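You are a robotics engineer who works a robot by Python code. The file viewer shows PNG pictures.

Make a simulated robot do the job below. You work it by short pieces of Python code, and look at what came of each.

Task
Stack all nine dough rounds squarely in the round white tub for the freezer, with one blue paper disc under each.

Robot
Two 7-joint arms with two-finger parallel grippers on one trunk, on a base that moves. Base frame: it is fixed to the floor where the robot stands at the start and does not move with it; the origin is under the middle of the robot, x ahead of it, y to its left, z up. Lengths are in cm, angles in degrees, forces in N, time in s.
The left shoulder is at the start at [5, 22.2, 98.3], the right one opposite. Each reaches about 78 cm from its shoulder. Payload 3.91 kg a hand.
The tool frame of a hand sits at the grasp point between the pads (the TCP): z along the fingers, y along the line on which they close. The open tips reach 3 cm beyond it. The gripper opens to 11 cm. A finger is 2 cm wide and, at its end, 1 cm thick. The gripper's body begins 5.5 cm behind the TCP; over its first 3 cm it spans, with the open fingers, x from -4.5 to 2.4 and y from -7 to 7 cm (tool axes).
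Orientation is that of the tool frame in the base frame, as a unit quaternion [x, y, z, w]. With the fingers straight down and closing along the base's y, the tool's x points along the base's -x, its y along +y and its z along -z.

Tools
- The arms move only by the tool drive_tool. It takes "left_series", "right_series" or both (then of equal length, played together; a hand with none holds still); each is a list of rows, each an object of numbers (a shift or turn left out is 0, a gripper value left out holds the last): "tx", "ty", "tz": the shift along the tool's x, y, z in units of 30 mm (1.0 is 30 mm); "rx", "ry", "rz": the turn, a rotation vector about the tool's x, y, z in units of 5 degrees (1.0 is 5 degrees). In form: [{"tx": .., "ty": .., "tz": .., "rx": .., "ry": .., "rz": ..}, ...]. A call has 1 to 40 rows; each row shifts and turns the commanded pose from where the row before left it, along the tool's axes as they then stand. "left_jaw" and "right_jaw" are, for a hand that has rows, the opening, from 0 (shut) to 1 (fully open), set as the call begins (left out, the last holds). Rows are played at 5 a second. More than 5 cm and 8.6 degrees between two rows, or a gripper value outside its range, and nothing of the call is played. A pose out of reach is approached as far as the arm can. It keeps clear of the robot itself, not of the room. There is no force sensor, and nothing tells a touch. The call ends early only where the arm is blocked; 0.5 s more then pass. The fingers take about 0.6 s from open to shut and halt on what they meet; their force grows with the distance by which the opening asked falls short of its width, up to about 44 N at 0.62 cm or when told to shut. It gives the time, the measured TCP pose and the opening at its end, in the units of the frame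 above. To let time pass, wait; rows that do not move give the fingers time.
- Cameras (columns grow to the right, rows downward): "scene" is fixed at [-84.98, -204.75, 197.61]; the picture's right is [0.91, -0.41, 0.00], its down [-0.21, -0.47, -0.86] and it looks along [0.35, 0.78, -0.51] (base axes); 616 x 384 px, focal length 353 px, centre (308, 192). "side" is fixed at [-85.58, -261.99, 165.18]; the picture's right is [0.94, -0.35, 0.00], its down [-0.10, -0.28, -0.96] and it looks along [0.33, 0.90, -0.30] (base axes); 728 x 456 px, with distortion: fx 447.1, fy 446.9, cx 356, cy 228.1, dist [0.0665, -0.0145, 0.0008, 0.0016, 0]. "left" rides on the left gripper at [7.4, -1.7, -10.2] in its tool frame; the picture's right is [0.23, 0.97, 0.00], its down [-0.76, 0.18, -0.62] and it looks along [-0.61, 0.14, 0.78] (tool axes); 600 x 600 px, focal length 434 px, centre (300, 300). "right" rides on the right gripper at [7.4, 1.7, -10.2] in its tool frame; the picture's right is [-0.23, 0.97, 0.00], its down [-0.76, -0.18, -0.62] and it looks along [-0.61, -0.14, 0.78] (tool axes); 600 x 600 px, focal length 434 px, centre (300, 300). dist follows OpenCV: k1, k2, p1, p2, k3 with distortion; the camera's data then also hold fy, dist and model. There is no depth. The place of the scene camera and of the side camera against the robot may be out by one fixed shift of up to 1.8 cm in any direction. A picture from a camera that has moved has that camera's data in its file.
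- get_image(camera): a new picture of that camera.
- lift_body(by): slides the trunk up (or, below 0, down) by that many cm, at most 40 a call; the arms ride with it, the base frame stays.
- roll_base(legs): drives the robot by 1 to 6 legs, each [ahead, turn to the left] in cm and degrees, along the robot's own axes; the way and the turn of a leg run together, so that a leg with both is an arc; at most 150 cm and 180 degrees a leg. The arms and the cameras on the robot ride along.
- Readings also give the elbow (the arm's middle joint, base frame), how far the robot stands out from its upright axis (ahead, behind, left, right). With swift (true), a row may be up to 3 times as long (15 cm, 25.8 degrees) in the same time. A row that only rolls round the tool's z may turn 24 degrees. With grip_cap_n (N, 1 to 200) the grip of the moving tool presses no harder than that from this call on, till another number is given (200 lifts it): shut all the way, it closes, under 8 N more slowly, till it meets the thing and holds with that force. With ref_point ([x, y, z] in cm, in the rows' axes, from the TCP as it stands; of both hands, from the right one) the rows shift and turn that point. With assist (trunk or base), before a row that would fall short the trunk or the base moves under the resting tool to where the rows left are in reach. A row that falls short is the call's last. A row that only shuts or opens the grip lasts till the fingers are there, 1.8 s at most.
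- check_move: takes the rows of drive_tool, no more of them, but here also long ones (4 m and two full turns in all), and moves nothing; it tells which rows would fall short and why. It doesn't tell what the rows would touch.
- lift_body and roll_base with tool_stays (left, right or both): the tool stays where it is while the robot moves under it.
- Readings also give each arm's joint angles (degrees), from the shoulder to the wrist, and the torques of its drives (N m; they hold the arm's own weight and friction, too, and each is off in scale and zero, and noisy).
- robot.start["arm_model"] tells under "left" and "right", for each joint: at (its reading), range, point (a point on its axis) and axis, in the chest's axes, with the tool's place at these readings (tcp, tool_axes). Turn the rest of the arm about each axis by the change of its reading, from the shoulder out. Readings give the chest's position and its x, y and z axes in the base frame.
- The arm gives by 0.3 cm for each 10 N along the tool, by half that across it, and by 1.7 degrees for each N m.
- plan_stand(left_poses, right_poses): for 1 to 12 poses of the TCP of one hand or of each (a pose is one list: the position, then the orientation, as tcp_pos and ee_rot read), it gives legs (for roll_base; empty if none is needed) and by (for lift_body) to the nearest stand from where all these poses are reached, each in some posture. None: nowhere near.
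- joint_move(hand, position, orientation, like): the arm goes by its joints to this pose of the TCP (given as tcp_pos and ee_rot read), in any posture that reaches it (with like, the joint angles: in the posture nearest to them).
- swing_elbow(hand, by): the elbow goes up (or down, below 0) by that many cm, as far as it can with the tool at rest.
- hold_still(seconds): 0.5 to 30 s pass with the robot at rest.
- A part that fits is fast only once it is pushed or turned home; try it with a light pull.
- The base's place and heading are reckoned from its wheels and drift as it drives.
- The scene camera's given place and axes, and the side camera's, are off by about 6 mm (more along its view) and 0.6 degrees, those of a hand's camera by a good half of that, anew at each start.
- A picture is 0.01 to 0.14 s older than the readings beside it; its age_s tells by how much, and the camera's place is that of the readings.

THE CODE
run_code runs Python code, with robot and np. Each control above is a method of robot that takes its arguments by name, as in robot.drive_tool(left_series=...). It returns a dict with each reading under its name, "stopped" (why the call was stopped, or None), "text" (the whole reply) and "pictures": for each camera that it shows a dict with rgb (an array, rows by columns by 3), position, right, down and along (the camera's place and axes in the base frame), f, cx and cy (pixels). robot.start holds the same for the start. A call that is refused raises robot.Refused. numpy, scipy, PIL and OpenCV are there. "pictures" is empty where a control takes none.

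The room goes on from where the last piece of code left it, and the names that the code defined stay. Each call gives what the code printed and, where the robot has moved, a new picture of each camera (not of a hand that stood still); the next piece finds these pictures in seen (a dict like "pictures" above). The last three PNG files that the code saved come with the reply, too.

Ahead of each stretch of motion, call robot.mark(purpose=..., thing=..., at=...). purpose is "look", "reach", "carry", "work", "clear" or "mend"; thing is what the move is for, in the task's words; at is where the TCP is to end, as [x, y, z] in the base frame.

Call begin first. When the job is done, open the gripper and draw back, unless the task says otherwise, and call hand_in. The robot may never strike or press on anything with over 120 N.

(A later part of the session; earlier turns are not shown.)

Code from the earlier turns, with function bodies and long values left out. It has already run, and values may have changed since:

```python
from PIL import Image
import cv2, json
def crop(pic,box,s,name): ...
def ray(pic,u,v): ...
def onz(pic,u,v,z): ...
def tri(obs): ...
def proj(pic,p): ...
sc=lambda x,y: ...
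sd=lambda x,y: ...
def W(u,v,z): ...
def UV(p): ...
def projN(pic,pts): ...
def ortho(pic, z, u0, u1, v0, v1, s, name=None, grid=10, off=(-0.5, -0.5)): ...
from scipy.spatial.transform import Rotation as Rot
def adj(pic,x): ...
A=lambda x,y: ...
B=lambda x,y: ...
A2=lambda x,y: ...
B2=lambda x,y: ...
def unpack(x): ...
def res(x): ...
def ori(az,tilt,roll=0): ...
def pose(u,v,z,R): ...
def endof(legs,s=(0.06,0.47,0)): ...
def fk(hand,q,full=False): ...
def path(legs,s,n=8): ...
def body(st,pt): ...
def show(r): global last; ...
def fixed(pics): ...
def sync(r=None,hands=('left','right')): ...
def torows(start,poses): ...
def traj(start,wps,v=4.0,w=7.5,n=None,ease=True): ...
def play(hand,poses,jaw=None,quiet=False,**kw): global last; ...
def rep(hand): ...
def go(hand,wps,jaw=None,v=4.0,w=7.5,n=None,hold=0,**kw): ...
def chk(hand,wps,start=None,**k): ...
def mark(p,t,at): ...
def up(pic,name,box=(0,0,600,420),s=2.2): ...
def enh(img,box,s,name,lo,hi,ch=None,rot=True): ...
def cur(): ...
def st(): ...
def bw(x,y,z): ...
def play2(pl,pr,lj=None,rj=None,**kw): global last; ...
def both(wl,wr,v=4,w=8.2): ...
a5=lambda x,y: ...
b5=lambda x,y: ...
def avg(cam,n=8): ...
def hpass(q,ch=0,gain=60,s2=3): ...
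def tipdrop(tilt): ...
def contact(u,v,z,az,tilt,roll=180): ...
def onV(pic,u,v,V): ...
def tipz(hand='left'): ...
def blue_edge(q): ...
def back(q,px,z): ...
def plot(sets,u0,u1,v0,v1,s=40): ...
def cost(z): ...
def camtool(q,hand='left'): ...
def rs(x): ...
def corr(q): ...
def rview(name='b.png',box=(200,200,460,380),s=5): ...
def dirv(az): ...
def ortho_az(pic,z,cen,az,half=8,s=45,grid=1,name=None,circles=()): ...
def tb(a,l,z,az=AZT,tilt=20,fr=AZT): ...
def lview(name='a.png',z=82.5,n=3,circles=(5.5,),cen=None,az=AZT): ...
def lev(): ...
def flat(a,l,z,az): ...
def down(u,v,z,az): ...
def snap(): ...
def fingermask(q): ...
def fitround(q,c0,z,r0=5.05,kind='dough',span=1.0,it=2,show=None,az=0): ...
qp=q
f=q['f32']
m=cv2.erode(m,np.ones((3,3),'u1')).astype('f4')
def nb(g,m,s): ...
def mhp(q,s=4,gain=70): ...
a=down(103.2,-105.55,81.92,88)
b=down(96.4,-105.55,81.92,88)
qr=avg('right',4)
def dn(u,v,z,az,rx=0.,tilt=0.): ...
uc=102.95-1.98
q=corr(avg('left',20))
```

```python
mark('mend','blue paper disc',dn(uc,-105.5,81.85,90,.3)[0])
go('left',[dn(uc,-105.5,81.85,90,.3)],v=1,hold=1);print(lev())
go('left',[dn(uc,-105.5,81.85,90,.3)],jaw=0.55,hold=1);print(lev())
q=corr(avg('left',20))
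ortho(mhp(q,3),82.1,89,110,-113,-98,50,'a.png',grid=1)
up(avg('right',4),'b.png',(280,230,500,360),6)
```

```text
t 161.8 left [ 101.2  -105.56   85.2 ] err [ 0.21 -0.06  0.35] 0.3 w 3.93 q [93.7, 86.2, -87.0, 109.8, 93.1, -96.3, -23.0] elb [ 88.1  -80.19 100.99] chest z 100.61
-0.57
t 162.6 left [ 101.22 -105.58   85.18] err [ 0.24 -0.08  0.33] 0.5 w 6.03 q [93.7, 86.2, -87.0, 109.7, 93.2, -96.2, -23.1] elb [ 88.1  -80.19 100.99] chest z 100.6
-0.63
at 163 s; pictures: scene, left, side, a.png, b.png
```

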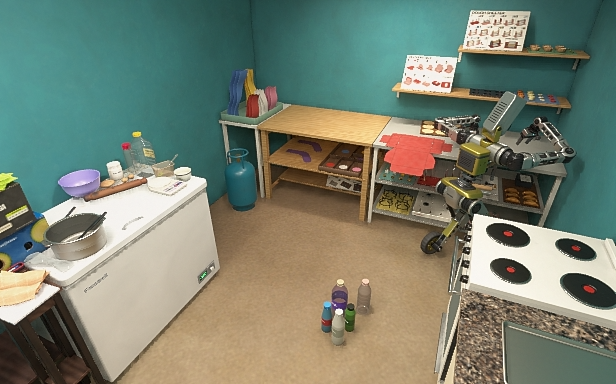

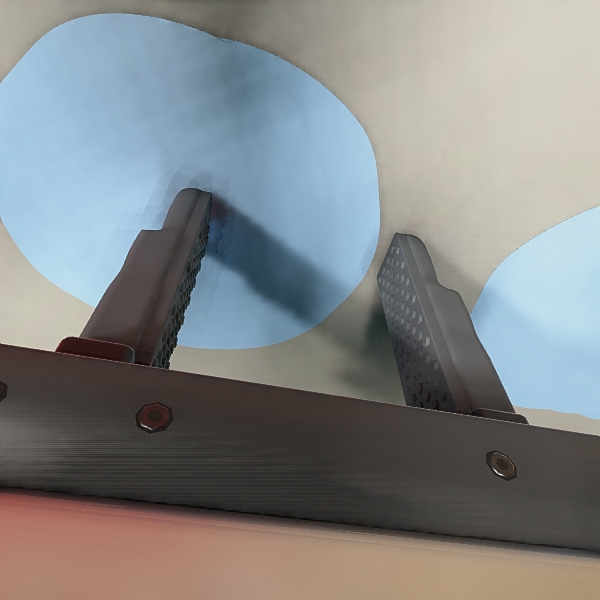

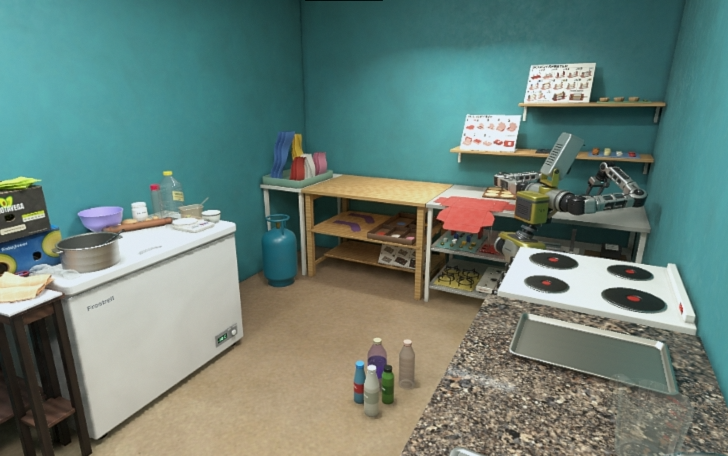

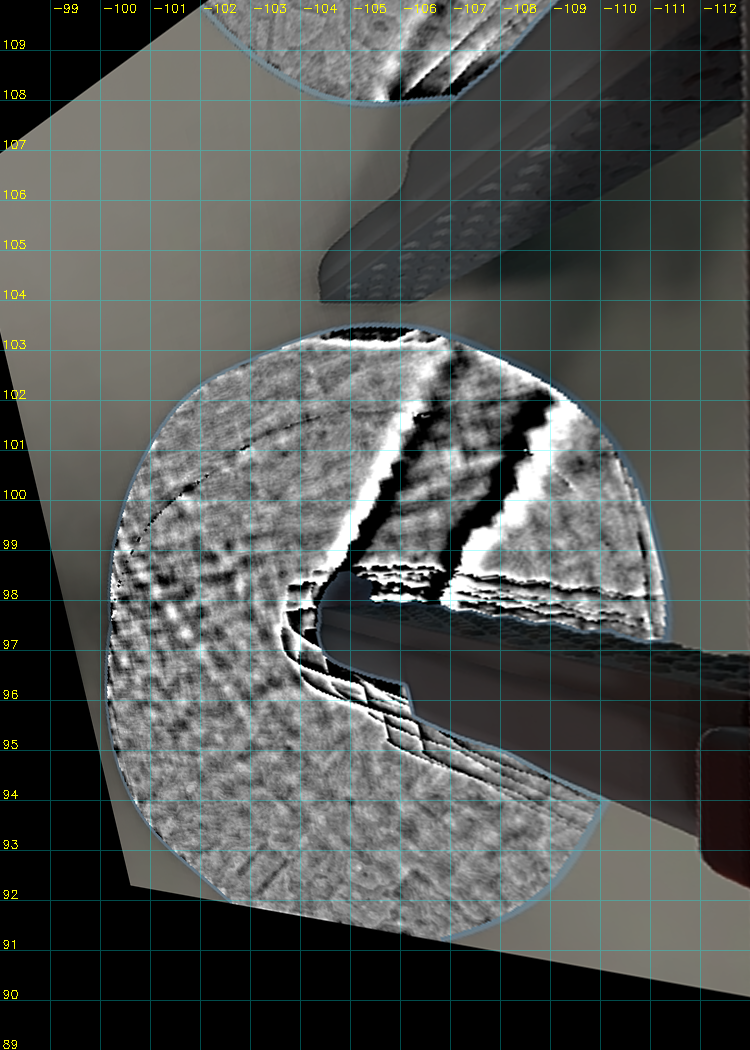

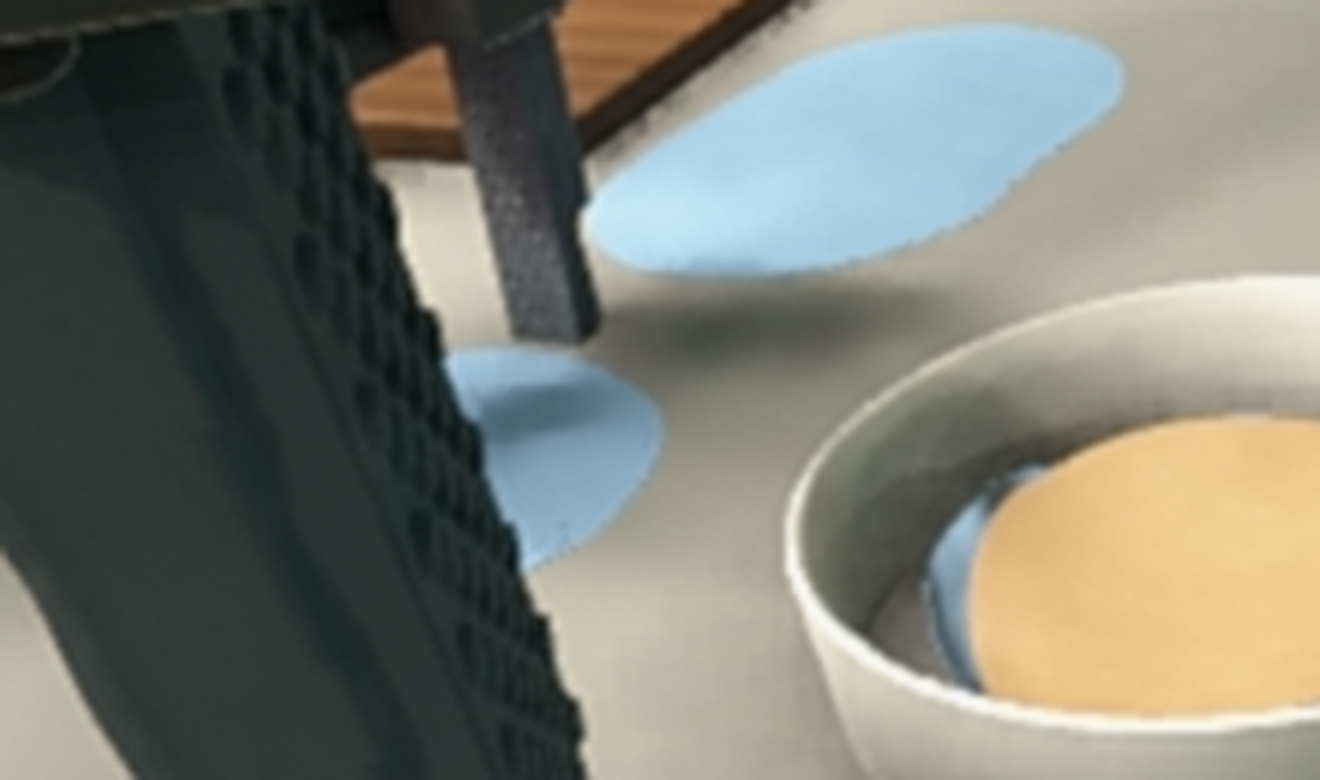

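```python
uc=101.95-1.98
mark('mend','blue paper disc',dn(uc,-105.5,81.85,90,.55)[0])
go('left',[dn(100.9,-105.5,82.6,90,.4)],v=2,quiet=True)
go('left',[dn(uc,-105.5,82.6,90,.55)],jaw=0.36,v=2,quiet=True);print(lev())
go('left',[dn(uc,-105.5,81.85,90,.55)],v=1,hold=1);print(lev())
q=corr(avg('left',10))
ortho(mhp(q,3),82.1,89,110,-113,-98,40,'c.png',grid=1)
go('left',[dn(uc,-105.5,81.85,90,.55)],jaw=0.65,hold=0);print(lev())
q=corr(avg('left',20))
ortho(mhp(q,3),82.1,89,110,-113,-98,50,'a.png',grid=1)
```

```text
-0.52
t 164.4 left [ 100.11 -105.59   85.12] err [ 0.11 -0.09  0.27] 0.3 w 3.91 q [93.4, 87.2, -86.5, 112.6, 93.3, -96.3, -21.2] elb [ 87.81 -79.63 100.76] chest z 100.61
-0.42
t 165.0 left [ 100.1  -105.77   85.11] err [ 0.1  -0.27  0.26] 0.5 w 7.1 q [93.3, 86.9, -86.5, 112.6, 93.2, -96.6, -20.9] elb [ 87.96 -79.79 101.05] chest z 100.6
-0.35
at 165 s; pictures: scene, left, side, c.png, a.png
```

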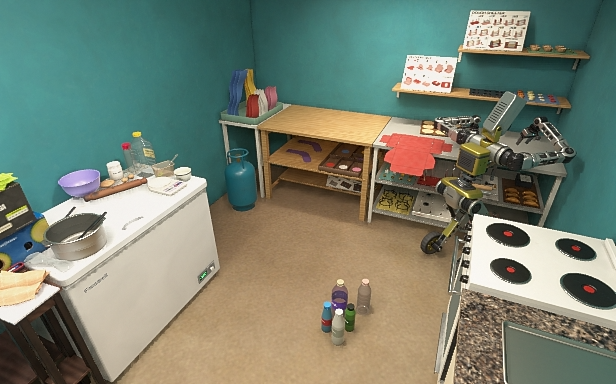

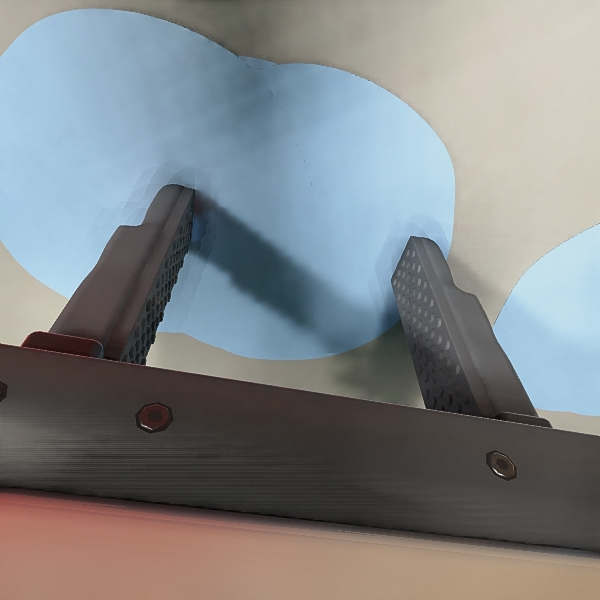

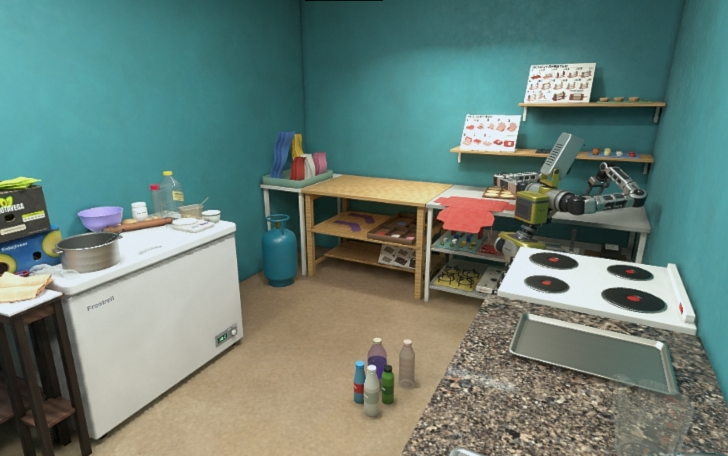

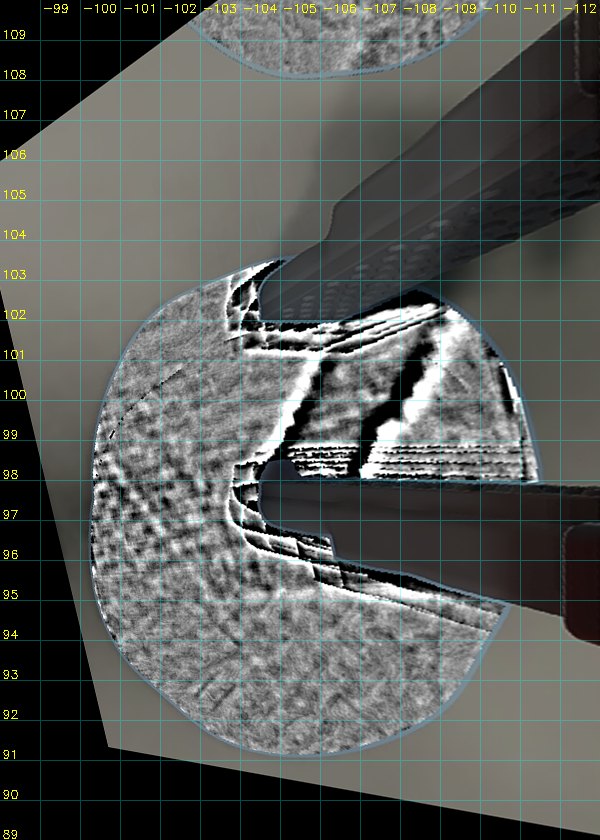

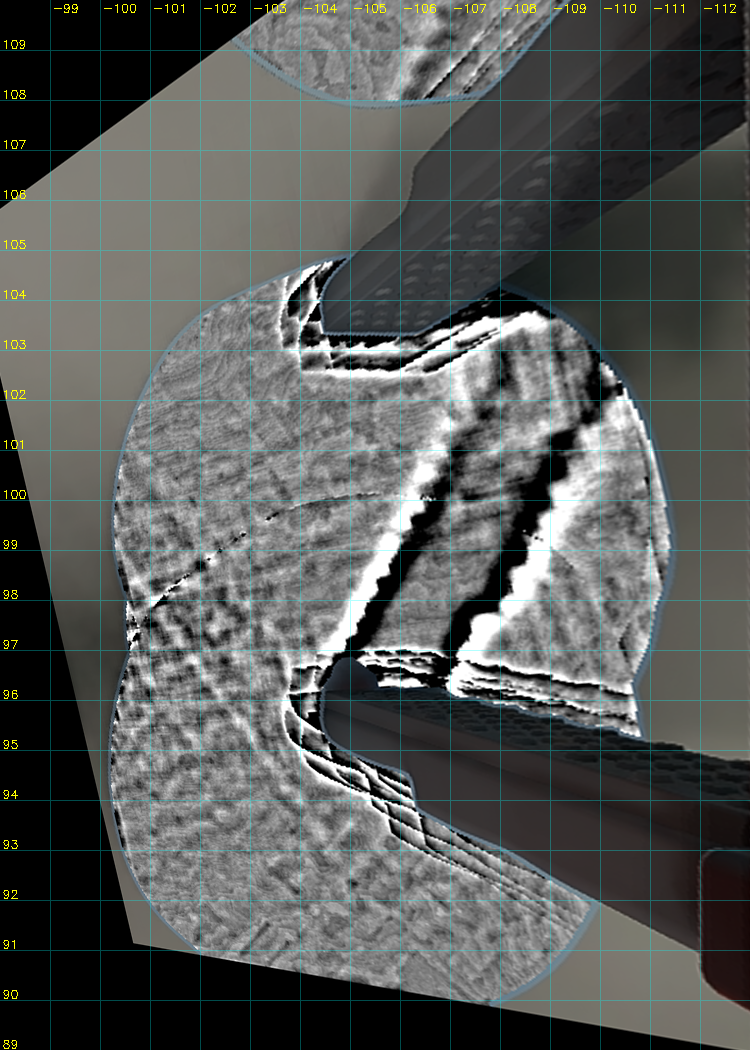

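```python
go('left',[dn(uc,-105.5,81.85,90,.55)],jaw=1.0,hold=0);print(lev())
q=corr(avg('left',20))
ortho(mhp(q,3),82.1,86,110,-113,-98,45,'a.png',grid=1)
up(avg('right',4),'b.png',(280,230,500,360),6)
```

```text
t 165.8 left [  99.94 -105.61   85.13] err [-0.06 -0.11  0.28] 0.3 w 10.99 q [93.3, 87.2, -86.4, 112.6, 93.3, -96.3, -21.1] elb [ 87.98 -79.65 100.85] chest z 100.6
-0.36
at 166 s; pictures: scene, left, side, a.png, b.png
```

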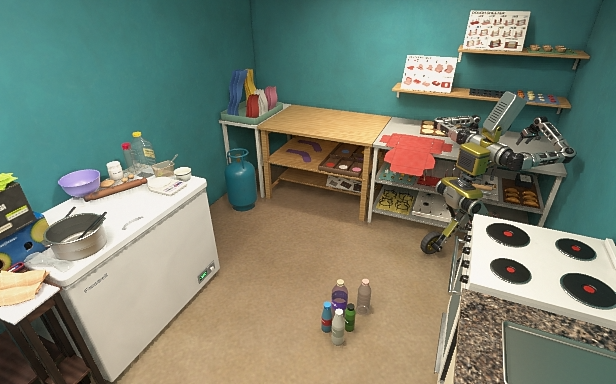

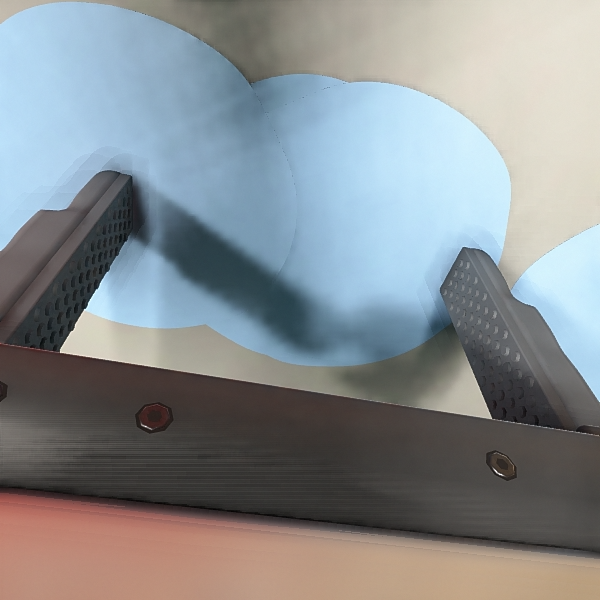

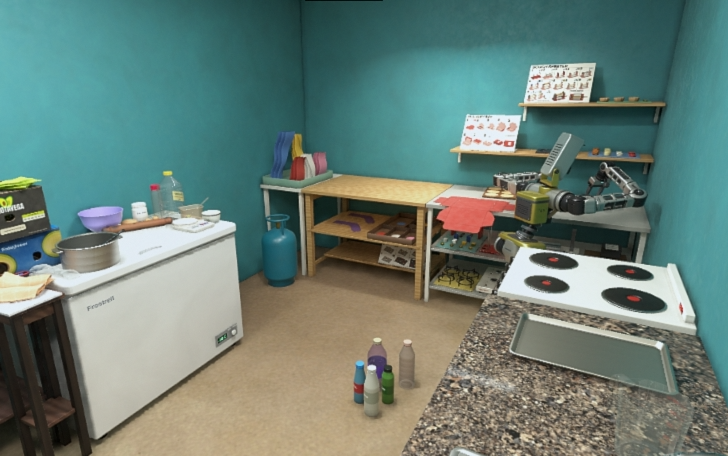

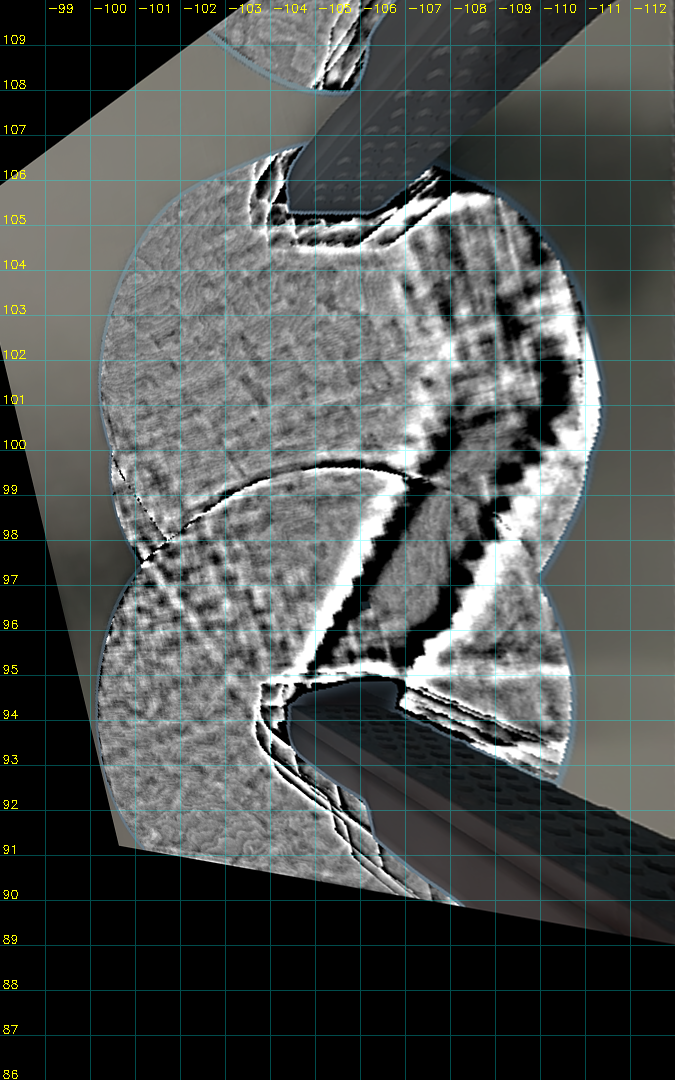

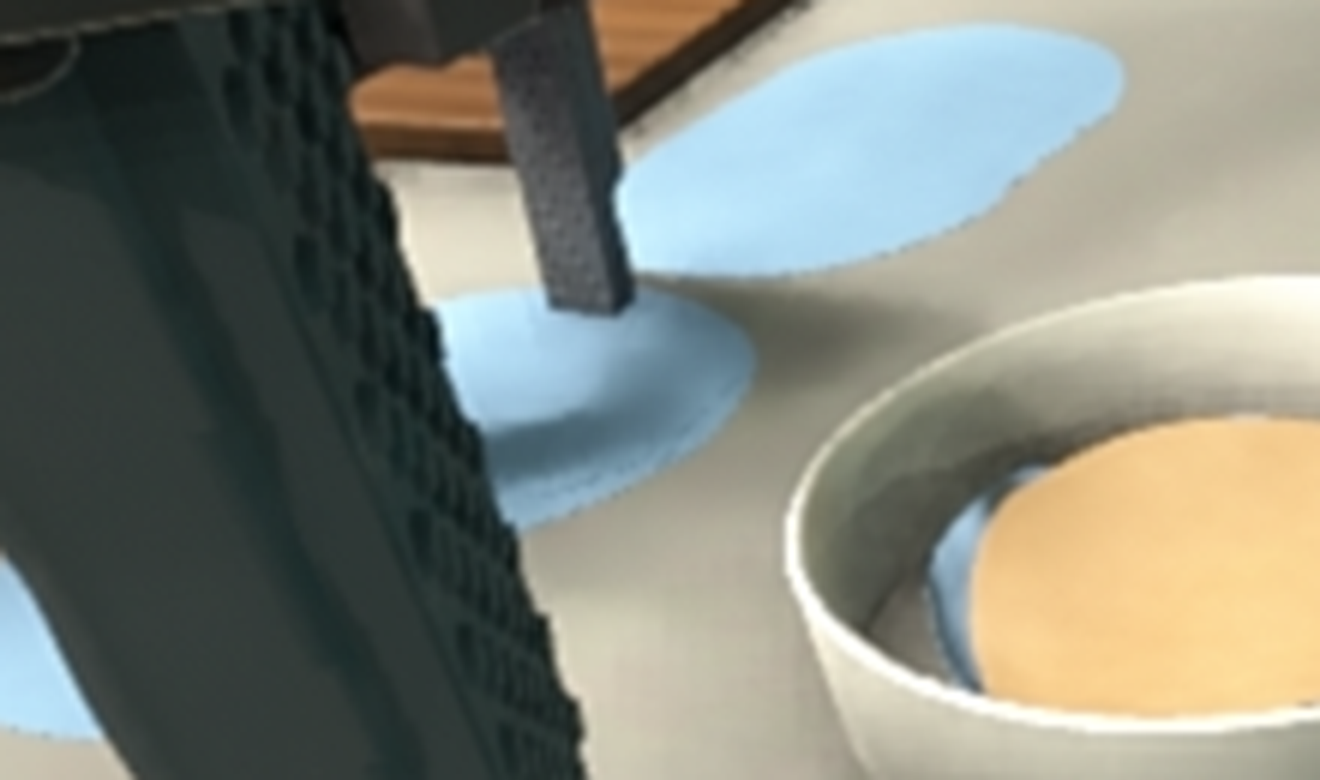

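```python
cT=np.array([94.1,-105.43])
mark('reach','blue paper disc',dn(*cT,81.85,0)[0])
go('left',[dn(99.9,-105.5,82.8,88,.4)],v=2,quiet=True)
go('left',[dn(96.5,-105.4,83.8,45),dn(cT[0],cT[1]+.12,83.2,0)],jaw=0.84,v=3,w=8.2);print(lev())
q=corr(avg('left',16))
ortho(mhp(q,3),82.1,86,105,-114,-97,50,'a.png',grid=1)
c,r_,n,E=fitround(q,cT,82.08,5.35,'blue',span=.6);print(c,r_,n)
```

```text
t 169.1 left [  94.12 -105.36   86.41] err [ 0.02 -0.05  0.21] 0.3 w 9.18 q [90.3, 91.5, -79.8, 126.2, 96.1, -98.6, -102.1] elb [ 86.39 -77.84 101.06] chest z 100.6
-0.07
[  94.63 -105.7 ] 5.360138244538107 56
at 169 s; pictures: scene, left, side, a.png
```

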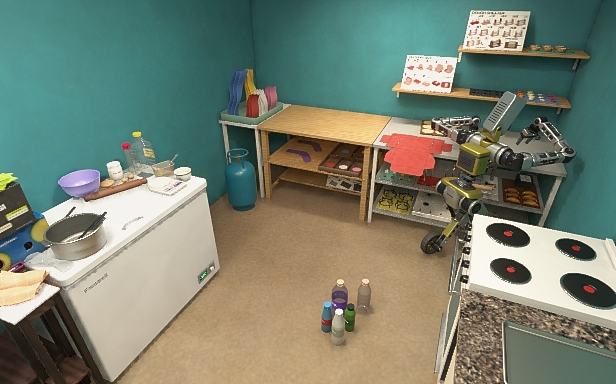

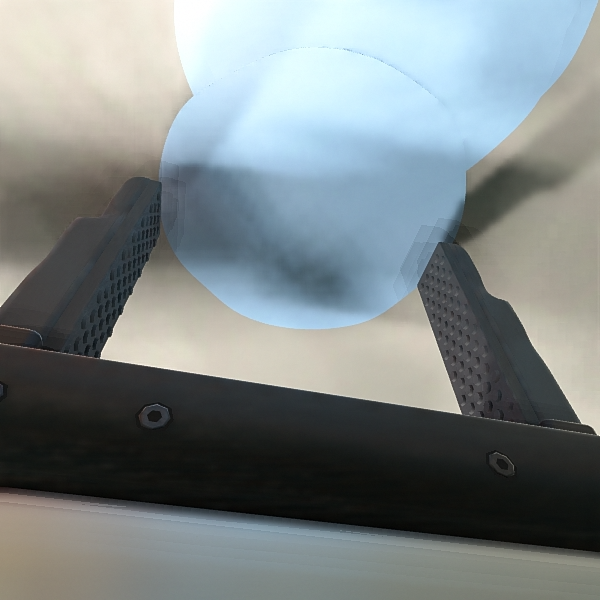

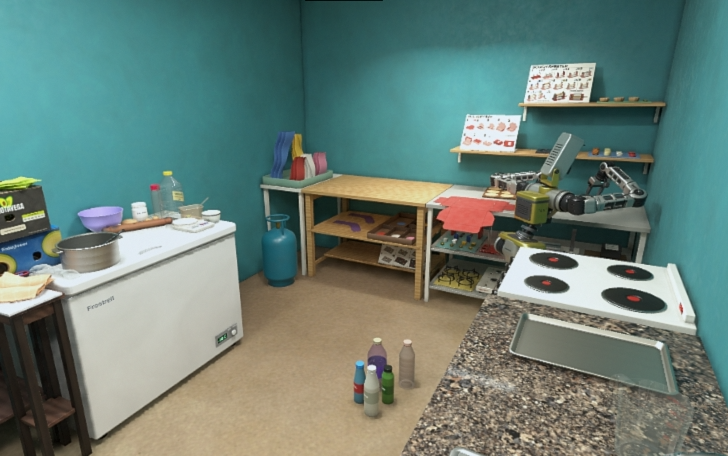

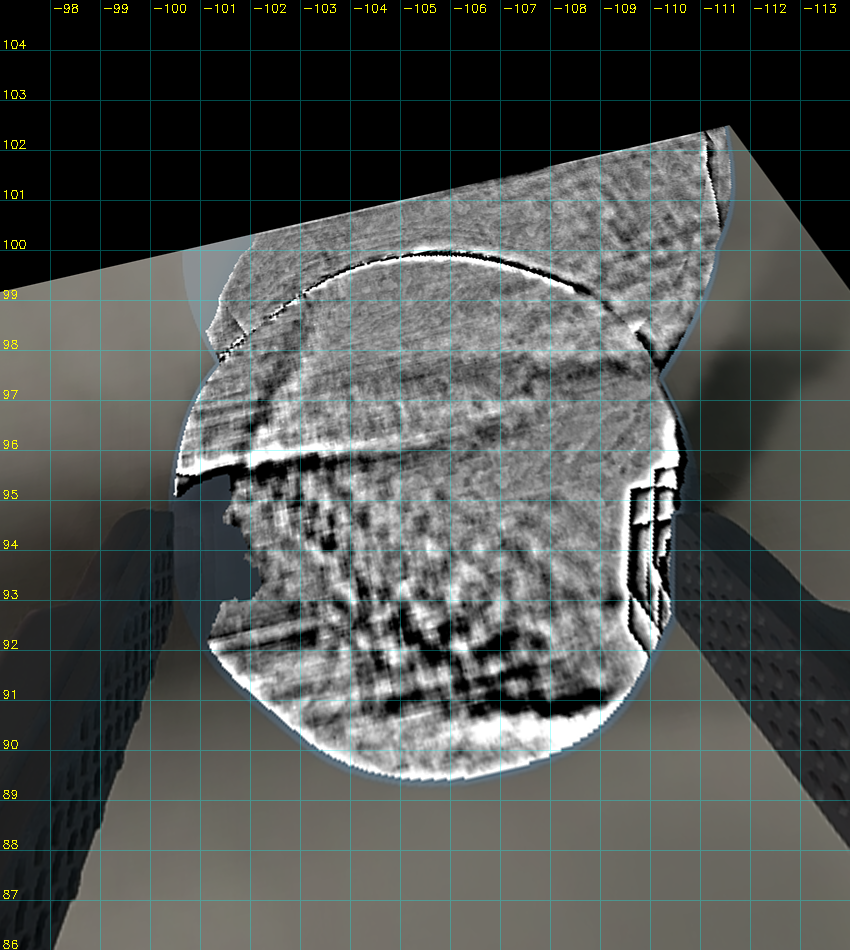

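```python
def corr2(q):
    q=corr(q);R=Rot.from_quat(last['left_ee_rot']);q['position']=q['position']-R.apply([0.22,0,0]);return q
g=dn(94.2,-105.6,81.8,0)
mark('reach','blue paper disc',g[0])
go('left',[dn(94.2,-105.6,82.6,0),g],v=1,hold=0);print(lev())
go('left',[g],jaw=0.64,hold=1);print(lev())
up(avg('right',3),'b.png',(280,200,600,380),4)
Image.fromarray(avg('left',2)['rgb']).crop((50,0,550,400)).resize((1000,800),Image.LANCZOS).save('a.png')
```

```text
t 169.8 left [  94.23 -105.76   85.27] err [ 0.03 -0.16  0.47] 0.3 w 9.18 q [88.6, 91.1, -81.0, 126.1, 94.4, -96.1, -101.9] elb [ 86.57 -78.1  100.77] chest z 100.62
-0.02
t 171.5 left [  94.23 -105.76   85.28] err [ 0.03 -0.16  0.48] 0.2 w 7.05 q [88.6, 91.2, -80.9, 126.1, 94.5, -96.0, -102.0] elb [ 86.57 -78.1  100.77] chest z 100.6
0.08
at 172 s; pictures: scene, left, side, b.png, a.png
```

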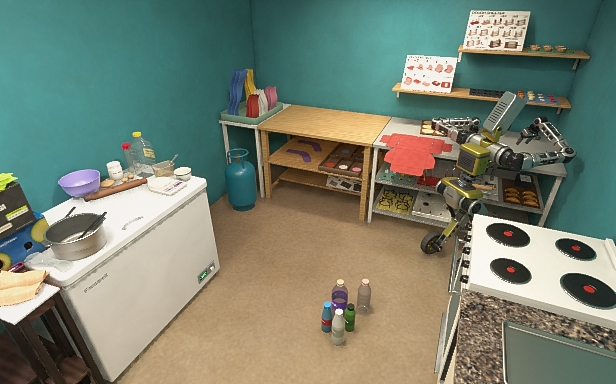

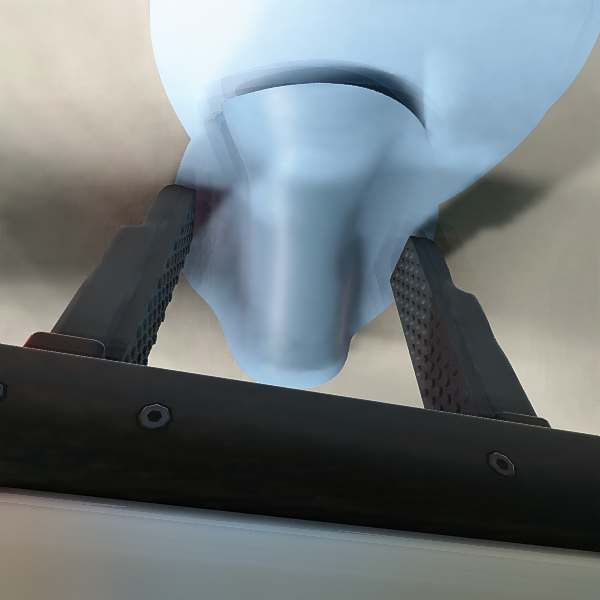

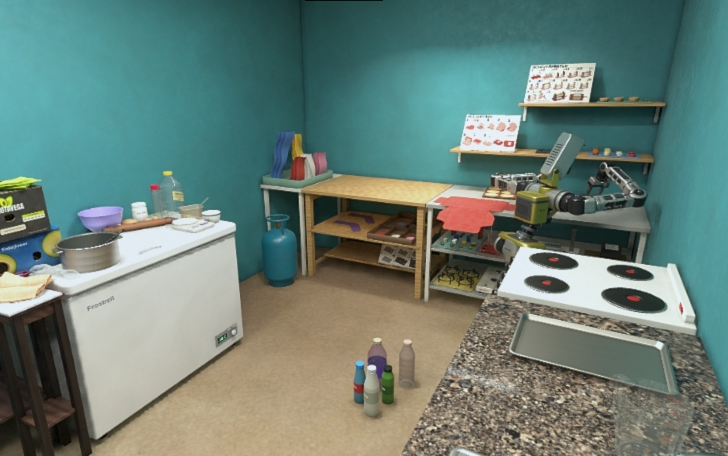

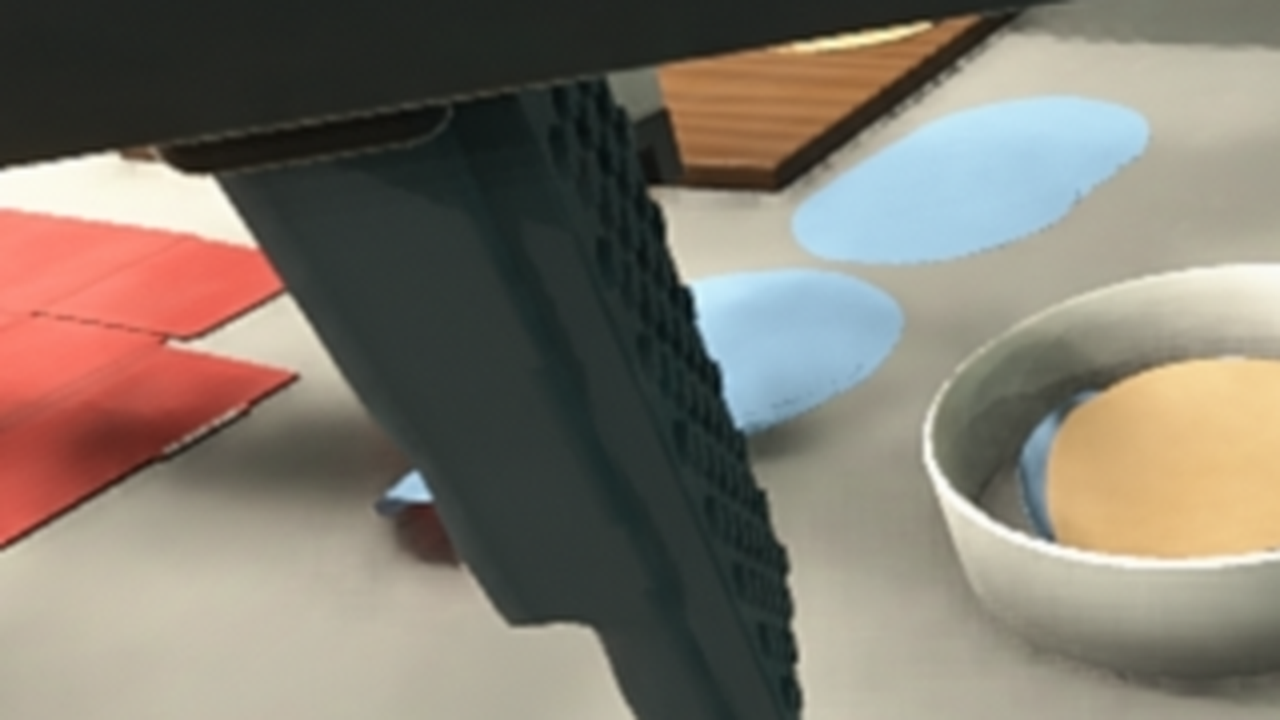

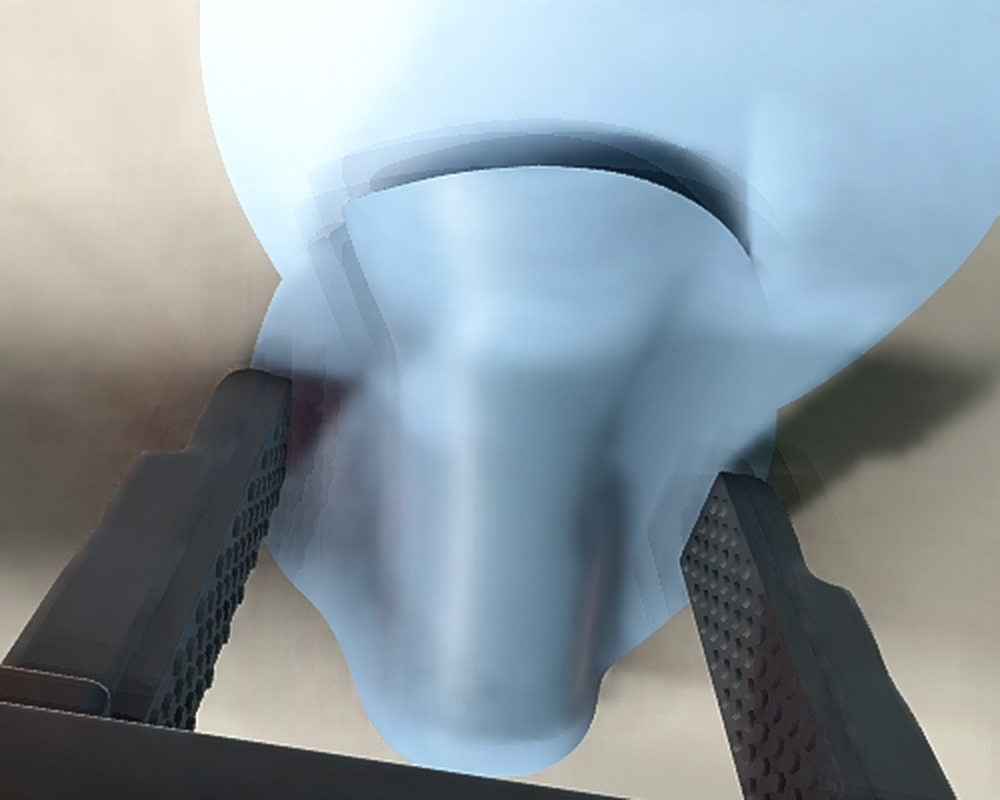

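```python
mark('carry','blue paper disc',dn(94.2,-105.6,86,0)[0])
go('left',[dn(94.2,-105.6,82.3,0)],v=.25,hold=0)
p1=avg('left',2)
go('left',[dn(94.2,-105.6,82.3,0)],jaw=0.5,hold=0)
p2=avg('left',2)
Image.fromarray(np.hstack([p1['rgb'][:420,100:520],p2['rgb'][:420,100:520]])).resize((1512,756),Image.LANCZOS).save('a.png')
```

```text
t 172.4 left [  94.18 -105.62   85.43] err [-0.02 -0.02  0.13] 0.3 w 7.04 q [88.8, 91.3, -80.4, 126.3, 95.0, -96.6, -101.9] elb [ 86.57 -78.1  100.77] chest z 100.6
t 173.1 left [  94.18 -105.6    85.44] err [-0.02 -0.    0.14] 0.2 w 5.45 q [88.8, 91.3, -80.4, 126.3, 95.0, -96.6, -101.9] elb [ 86.37 -77.75 100.44] chest z 100.6
at 173 s; pictures: scene, left, side, a.png
```

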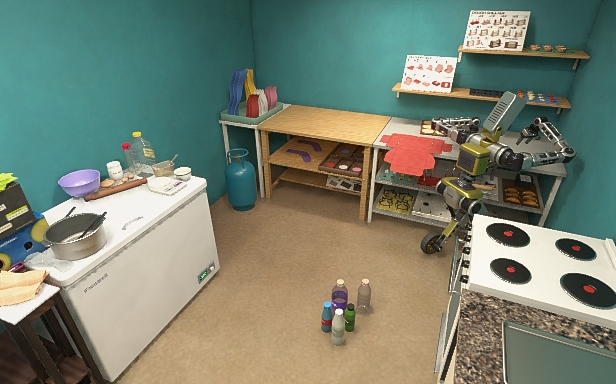

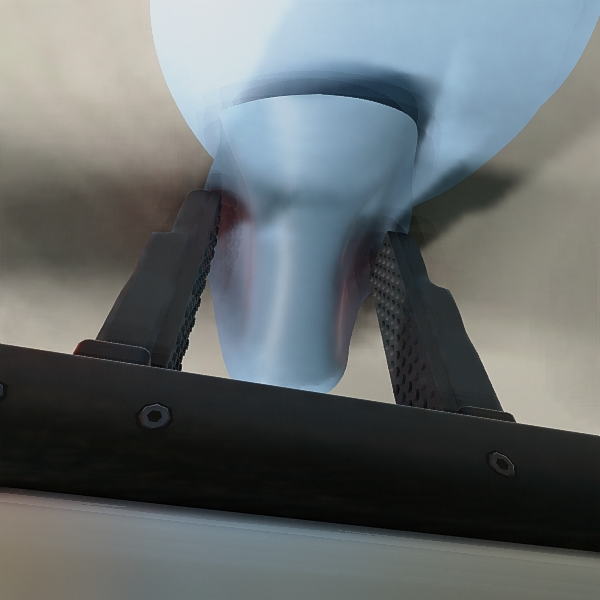

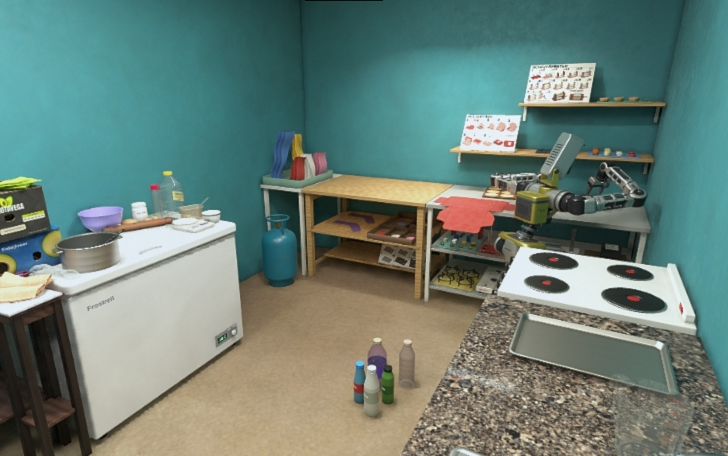

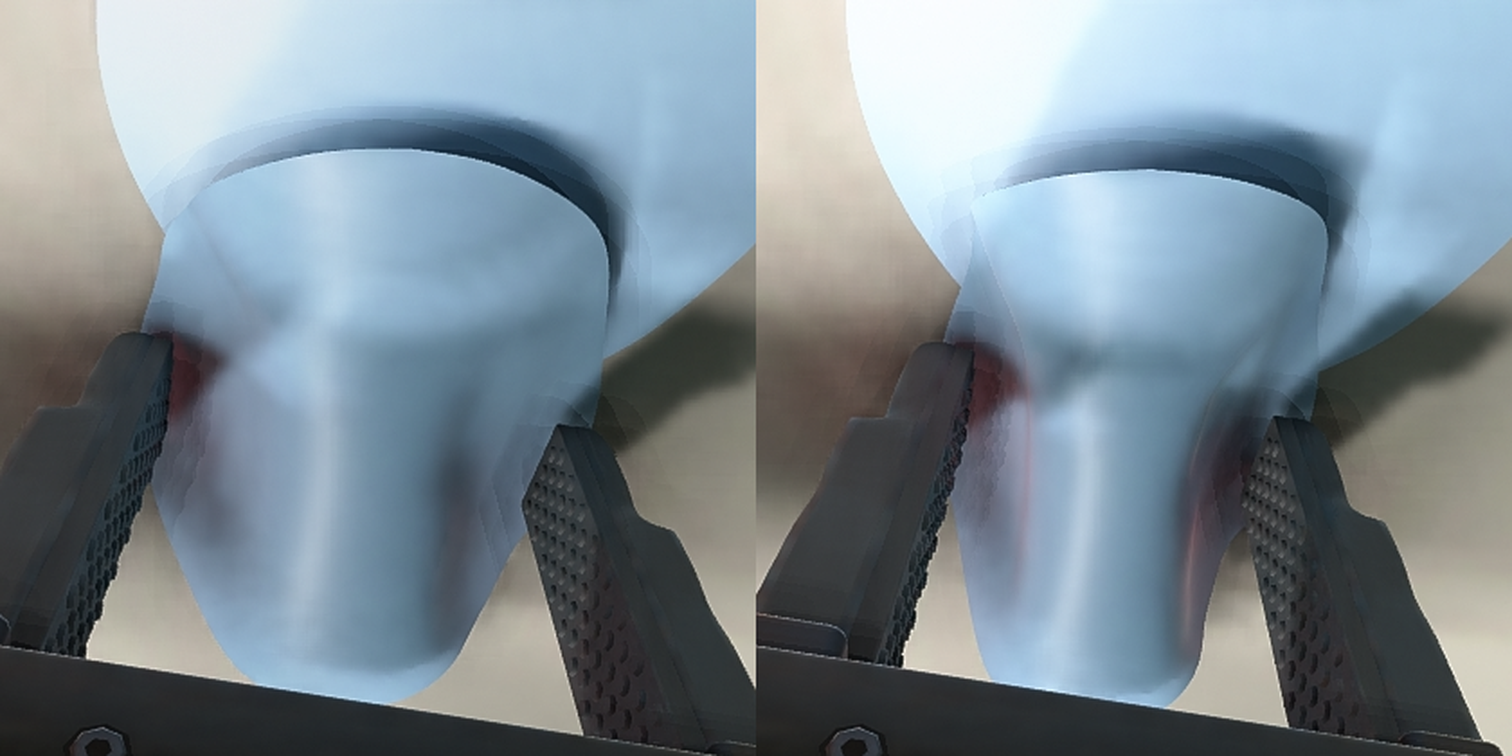

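```python
go('left',[dn(94.2,-105.6,83.2,0)],v=.45,hold=0,quiet=True)
p1=avg('left',2)
go('left',[dn(94.4,-106.5,87,3)],v=2)
p2=avg('left',2)
Image.fromarray(np.hstack([p1['rgb'][:420,100:520],p2['rgb'][:420,100:520]])).resize((1512,756),Image.LANCZOS).save('a.png')
up(avg('right',3),'b.png',(280,200,600,380),4)
```

```text
t 175.0 left [  94.48 -106.56   90.19] err [ 0.08 -0.06  0.19] 0.0 w 5.46 q [92.9, 87.0, -74.5, 122.8, 100.3, -105.4, -96.8] elb [ 88.06 -79.76 101.41] chest z 100.6
at 175 s; pictures: scene, left, side, a.png, b.png
```

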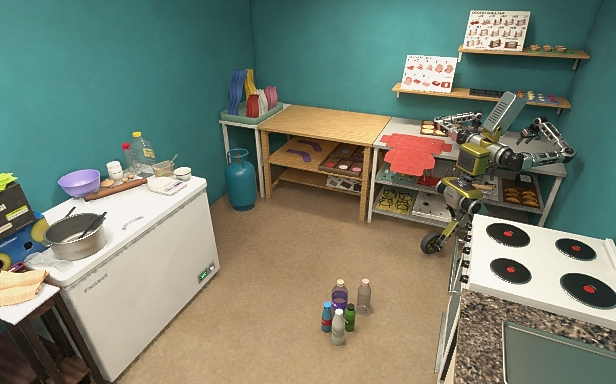

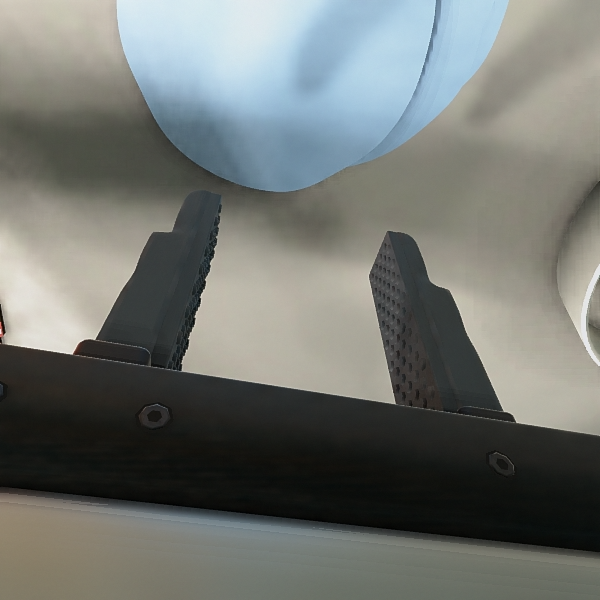

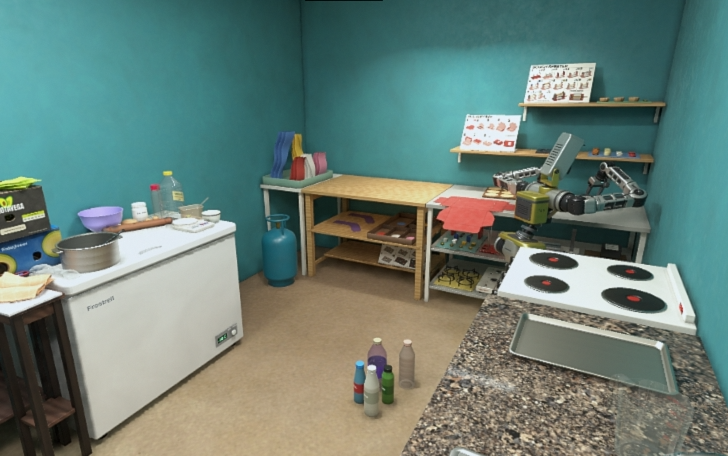

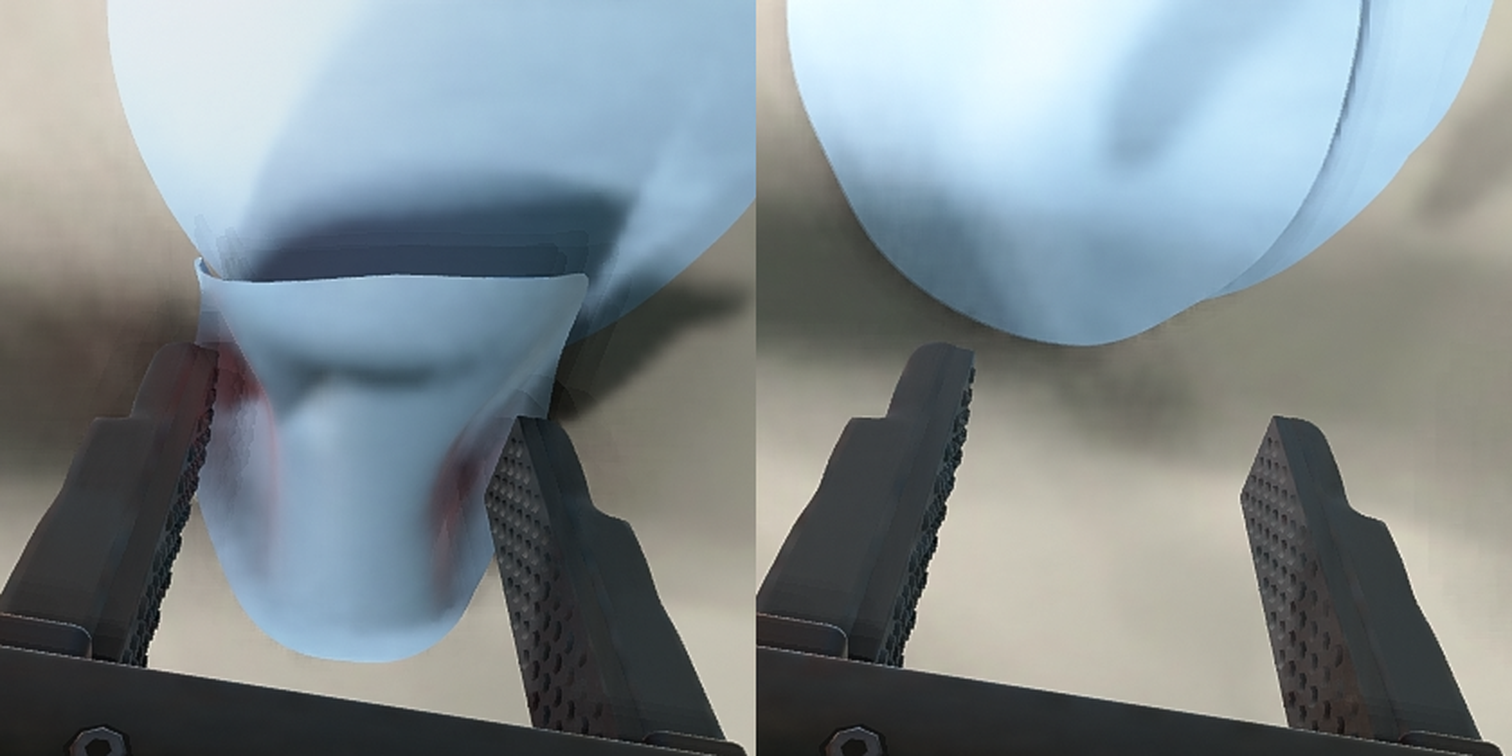

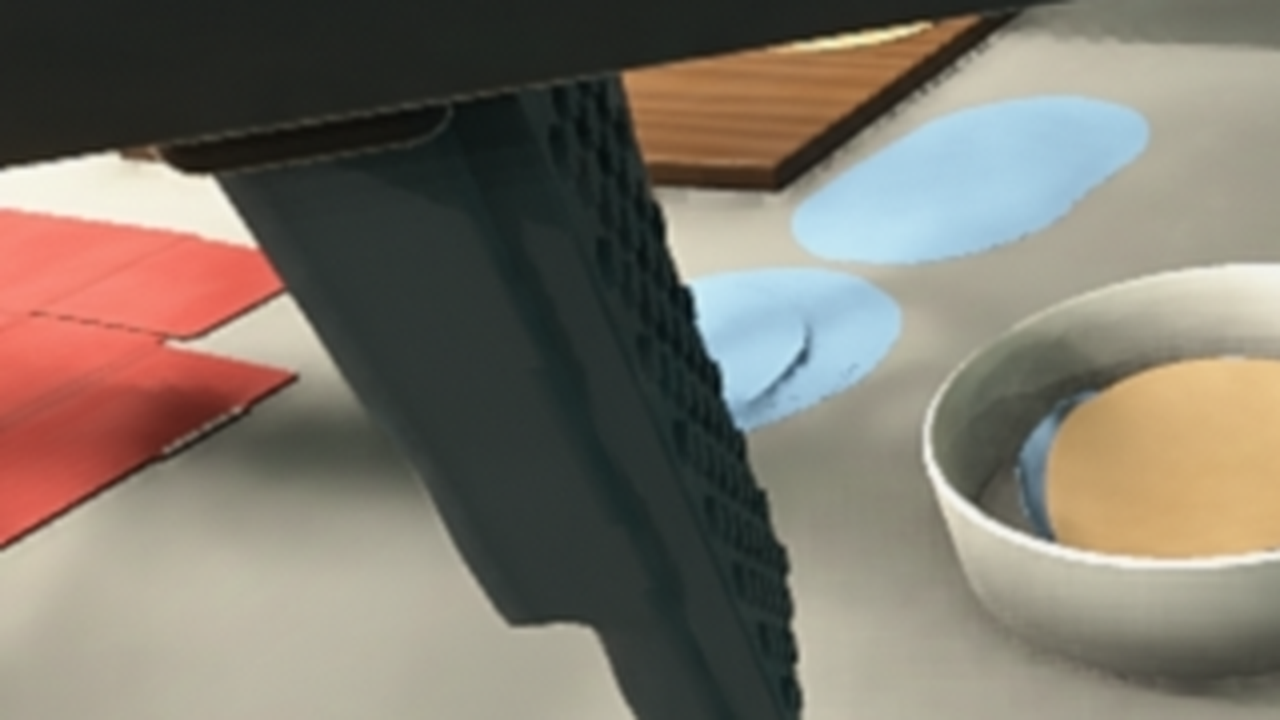

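```python
p=dn(100.5,-107.2,84.6,0,.5)
mark('mend','blue paper disc',p[0])
go('left',[p],jaw=0.32,v=3);print(lev())
q=corr2(avg('left',16))
ortho(mhp(q,3),82.15,92,109,-114,-96,55,'a.png',grid=1)
ortho(q,82.15,92,109,-114,-96,40,'b.png',grid=0)
```

```text
t 176.4 left [ 100.7  -107.15   87.69] err [0.2  0.07 0.09] 0.3 w 3.53 q [88.7, 82.4, -76.7, 109.6, 94.0, -102.0, -109.3] elb [ 89.26 -81.64 100.95] chest z 100.6
-0.59
at 176 s; pictures: scene, left, side, a.png, b.png
```

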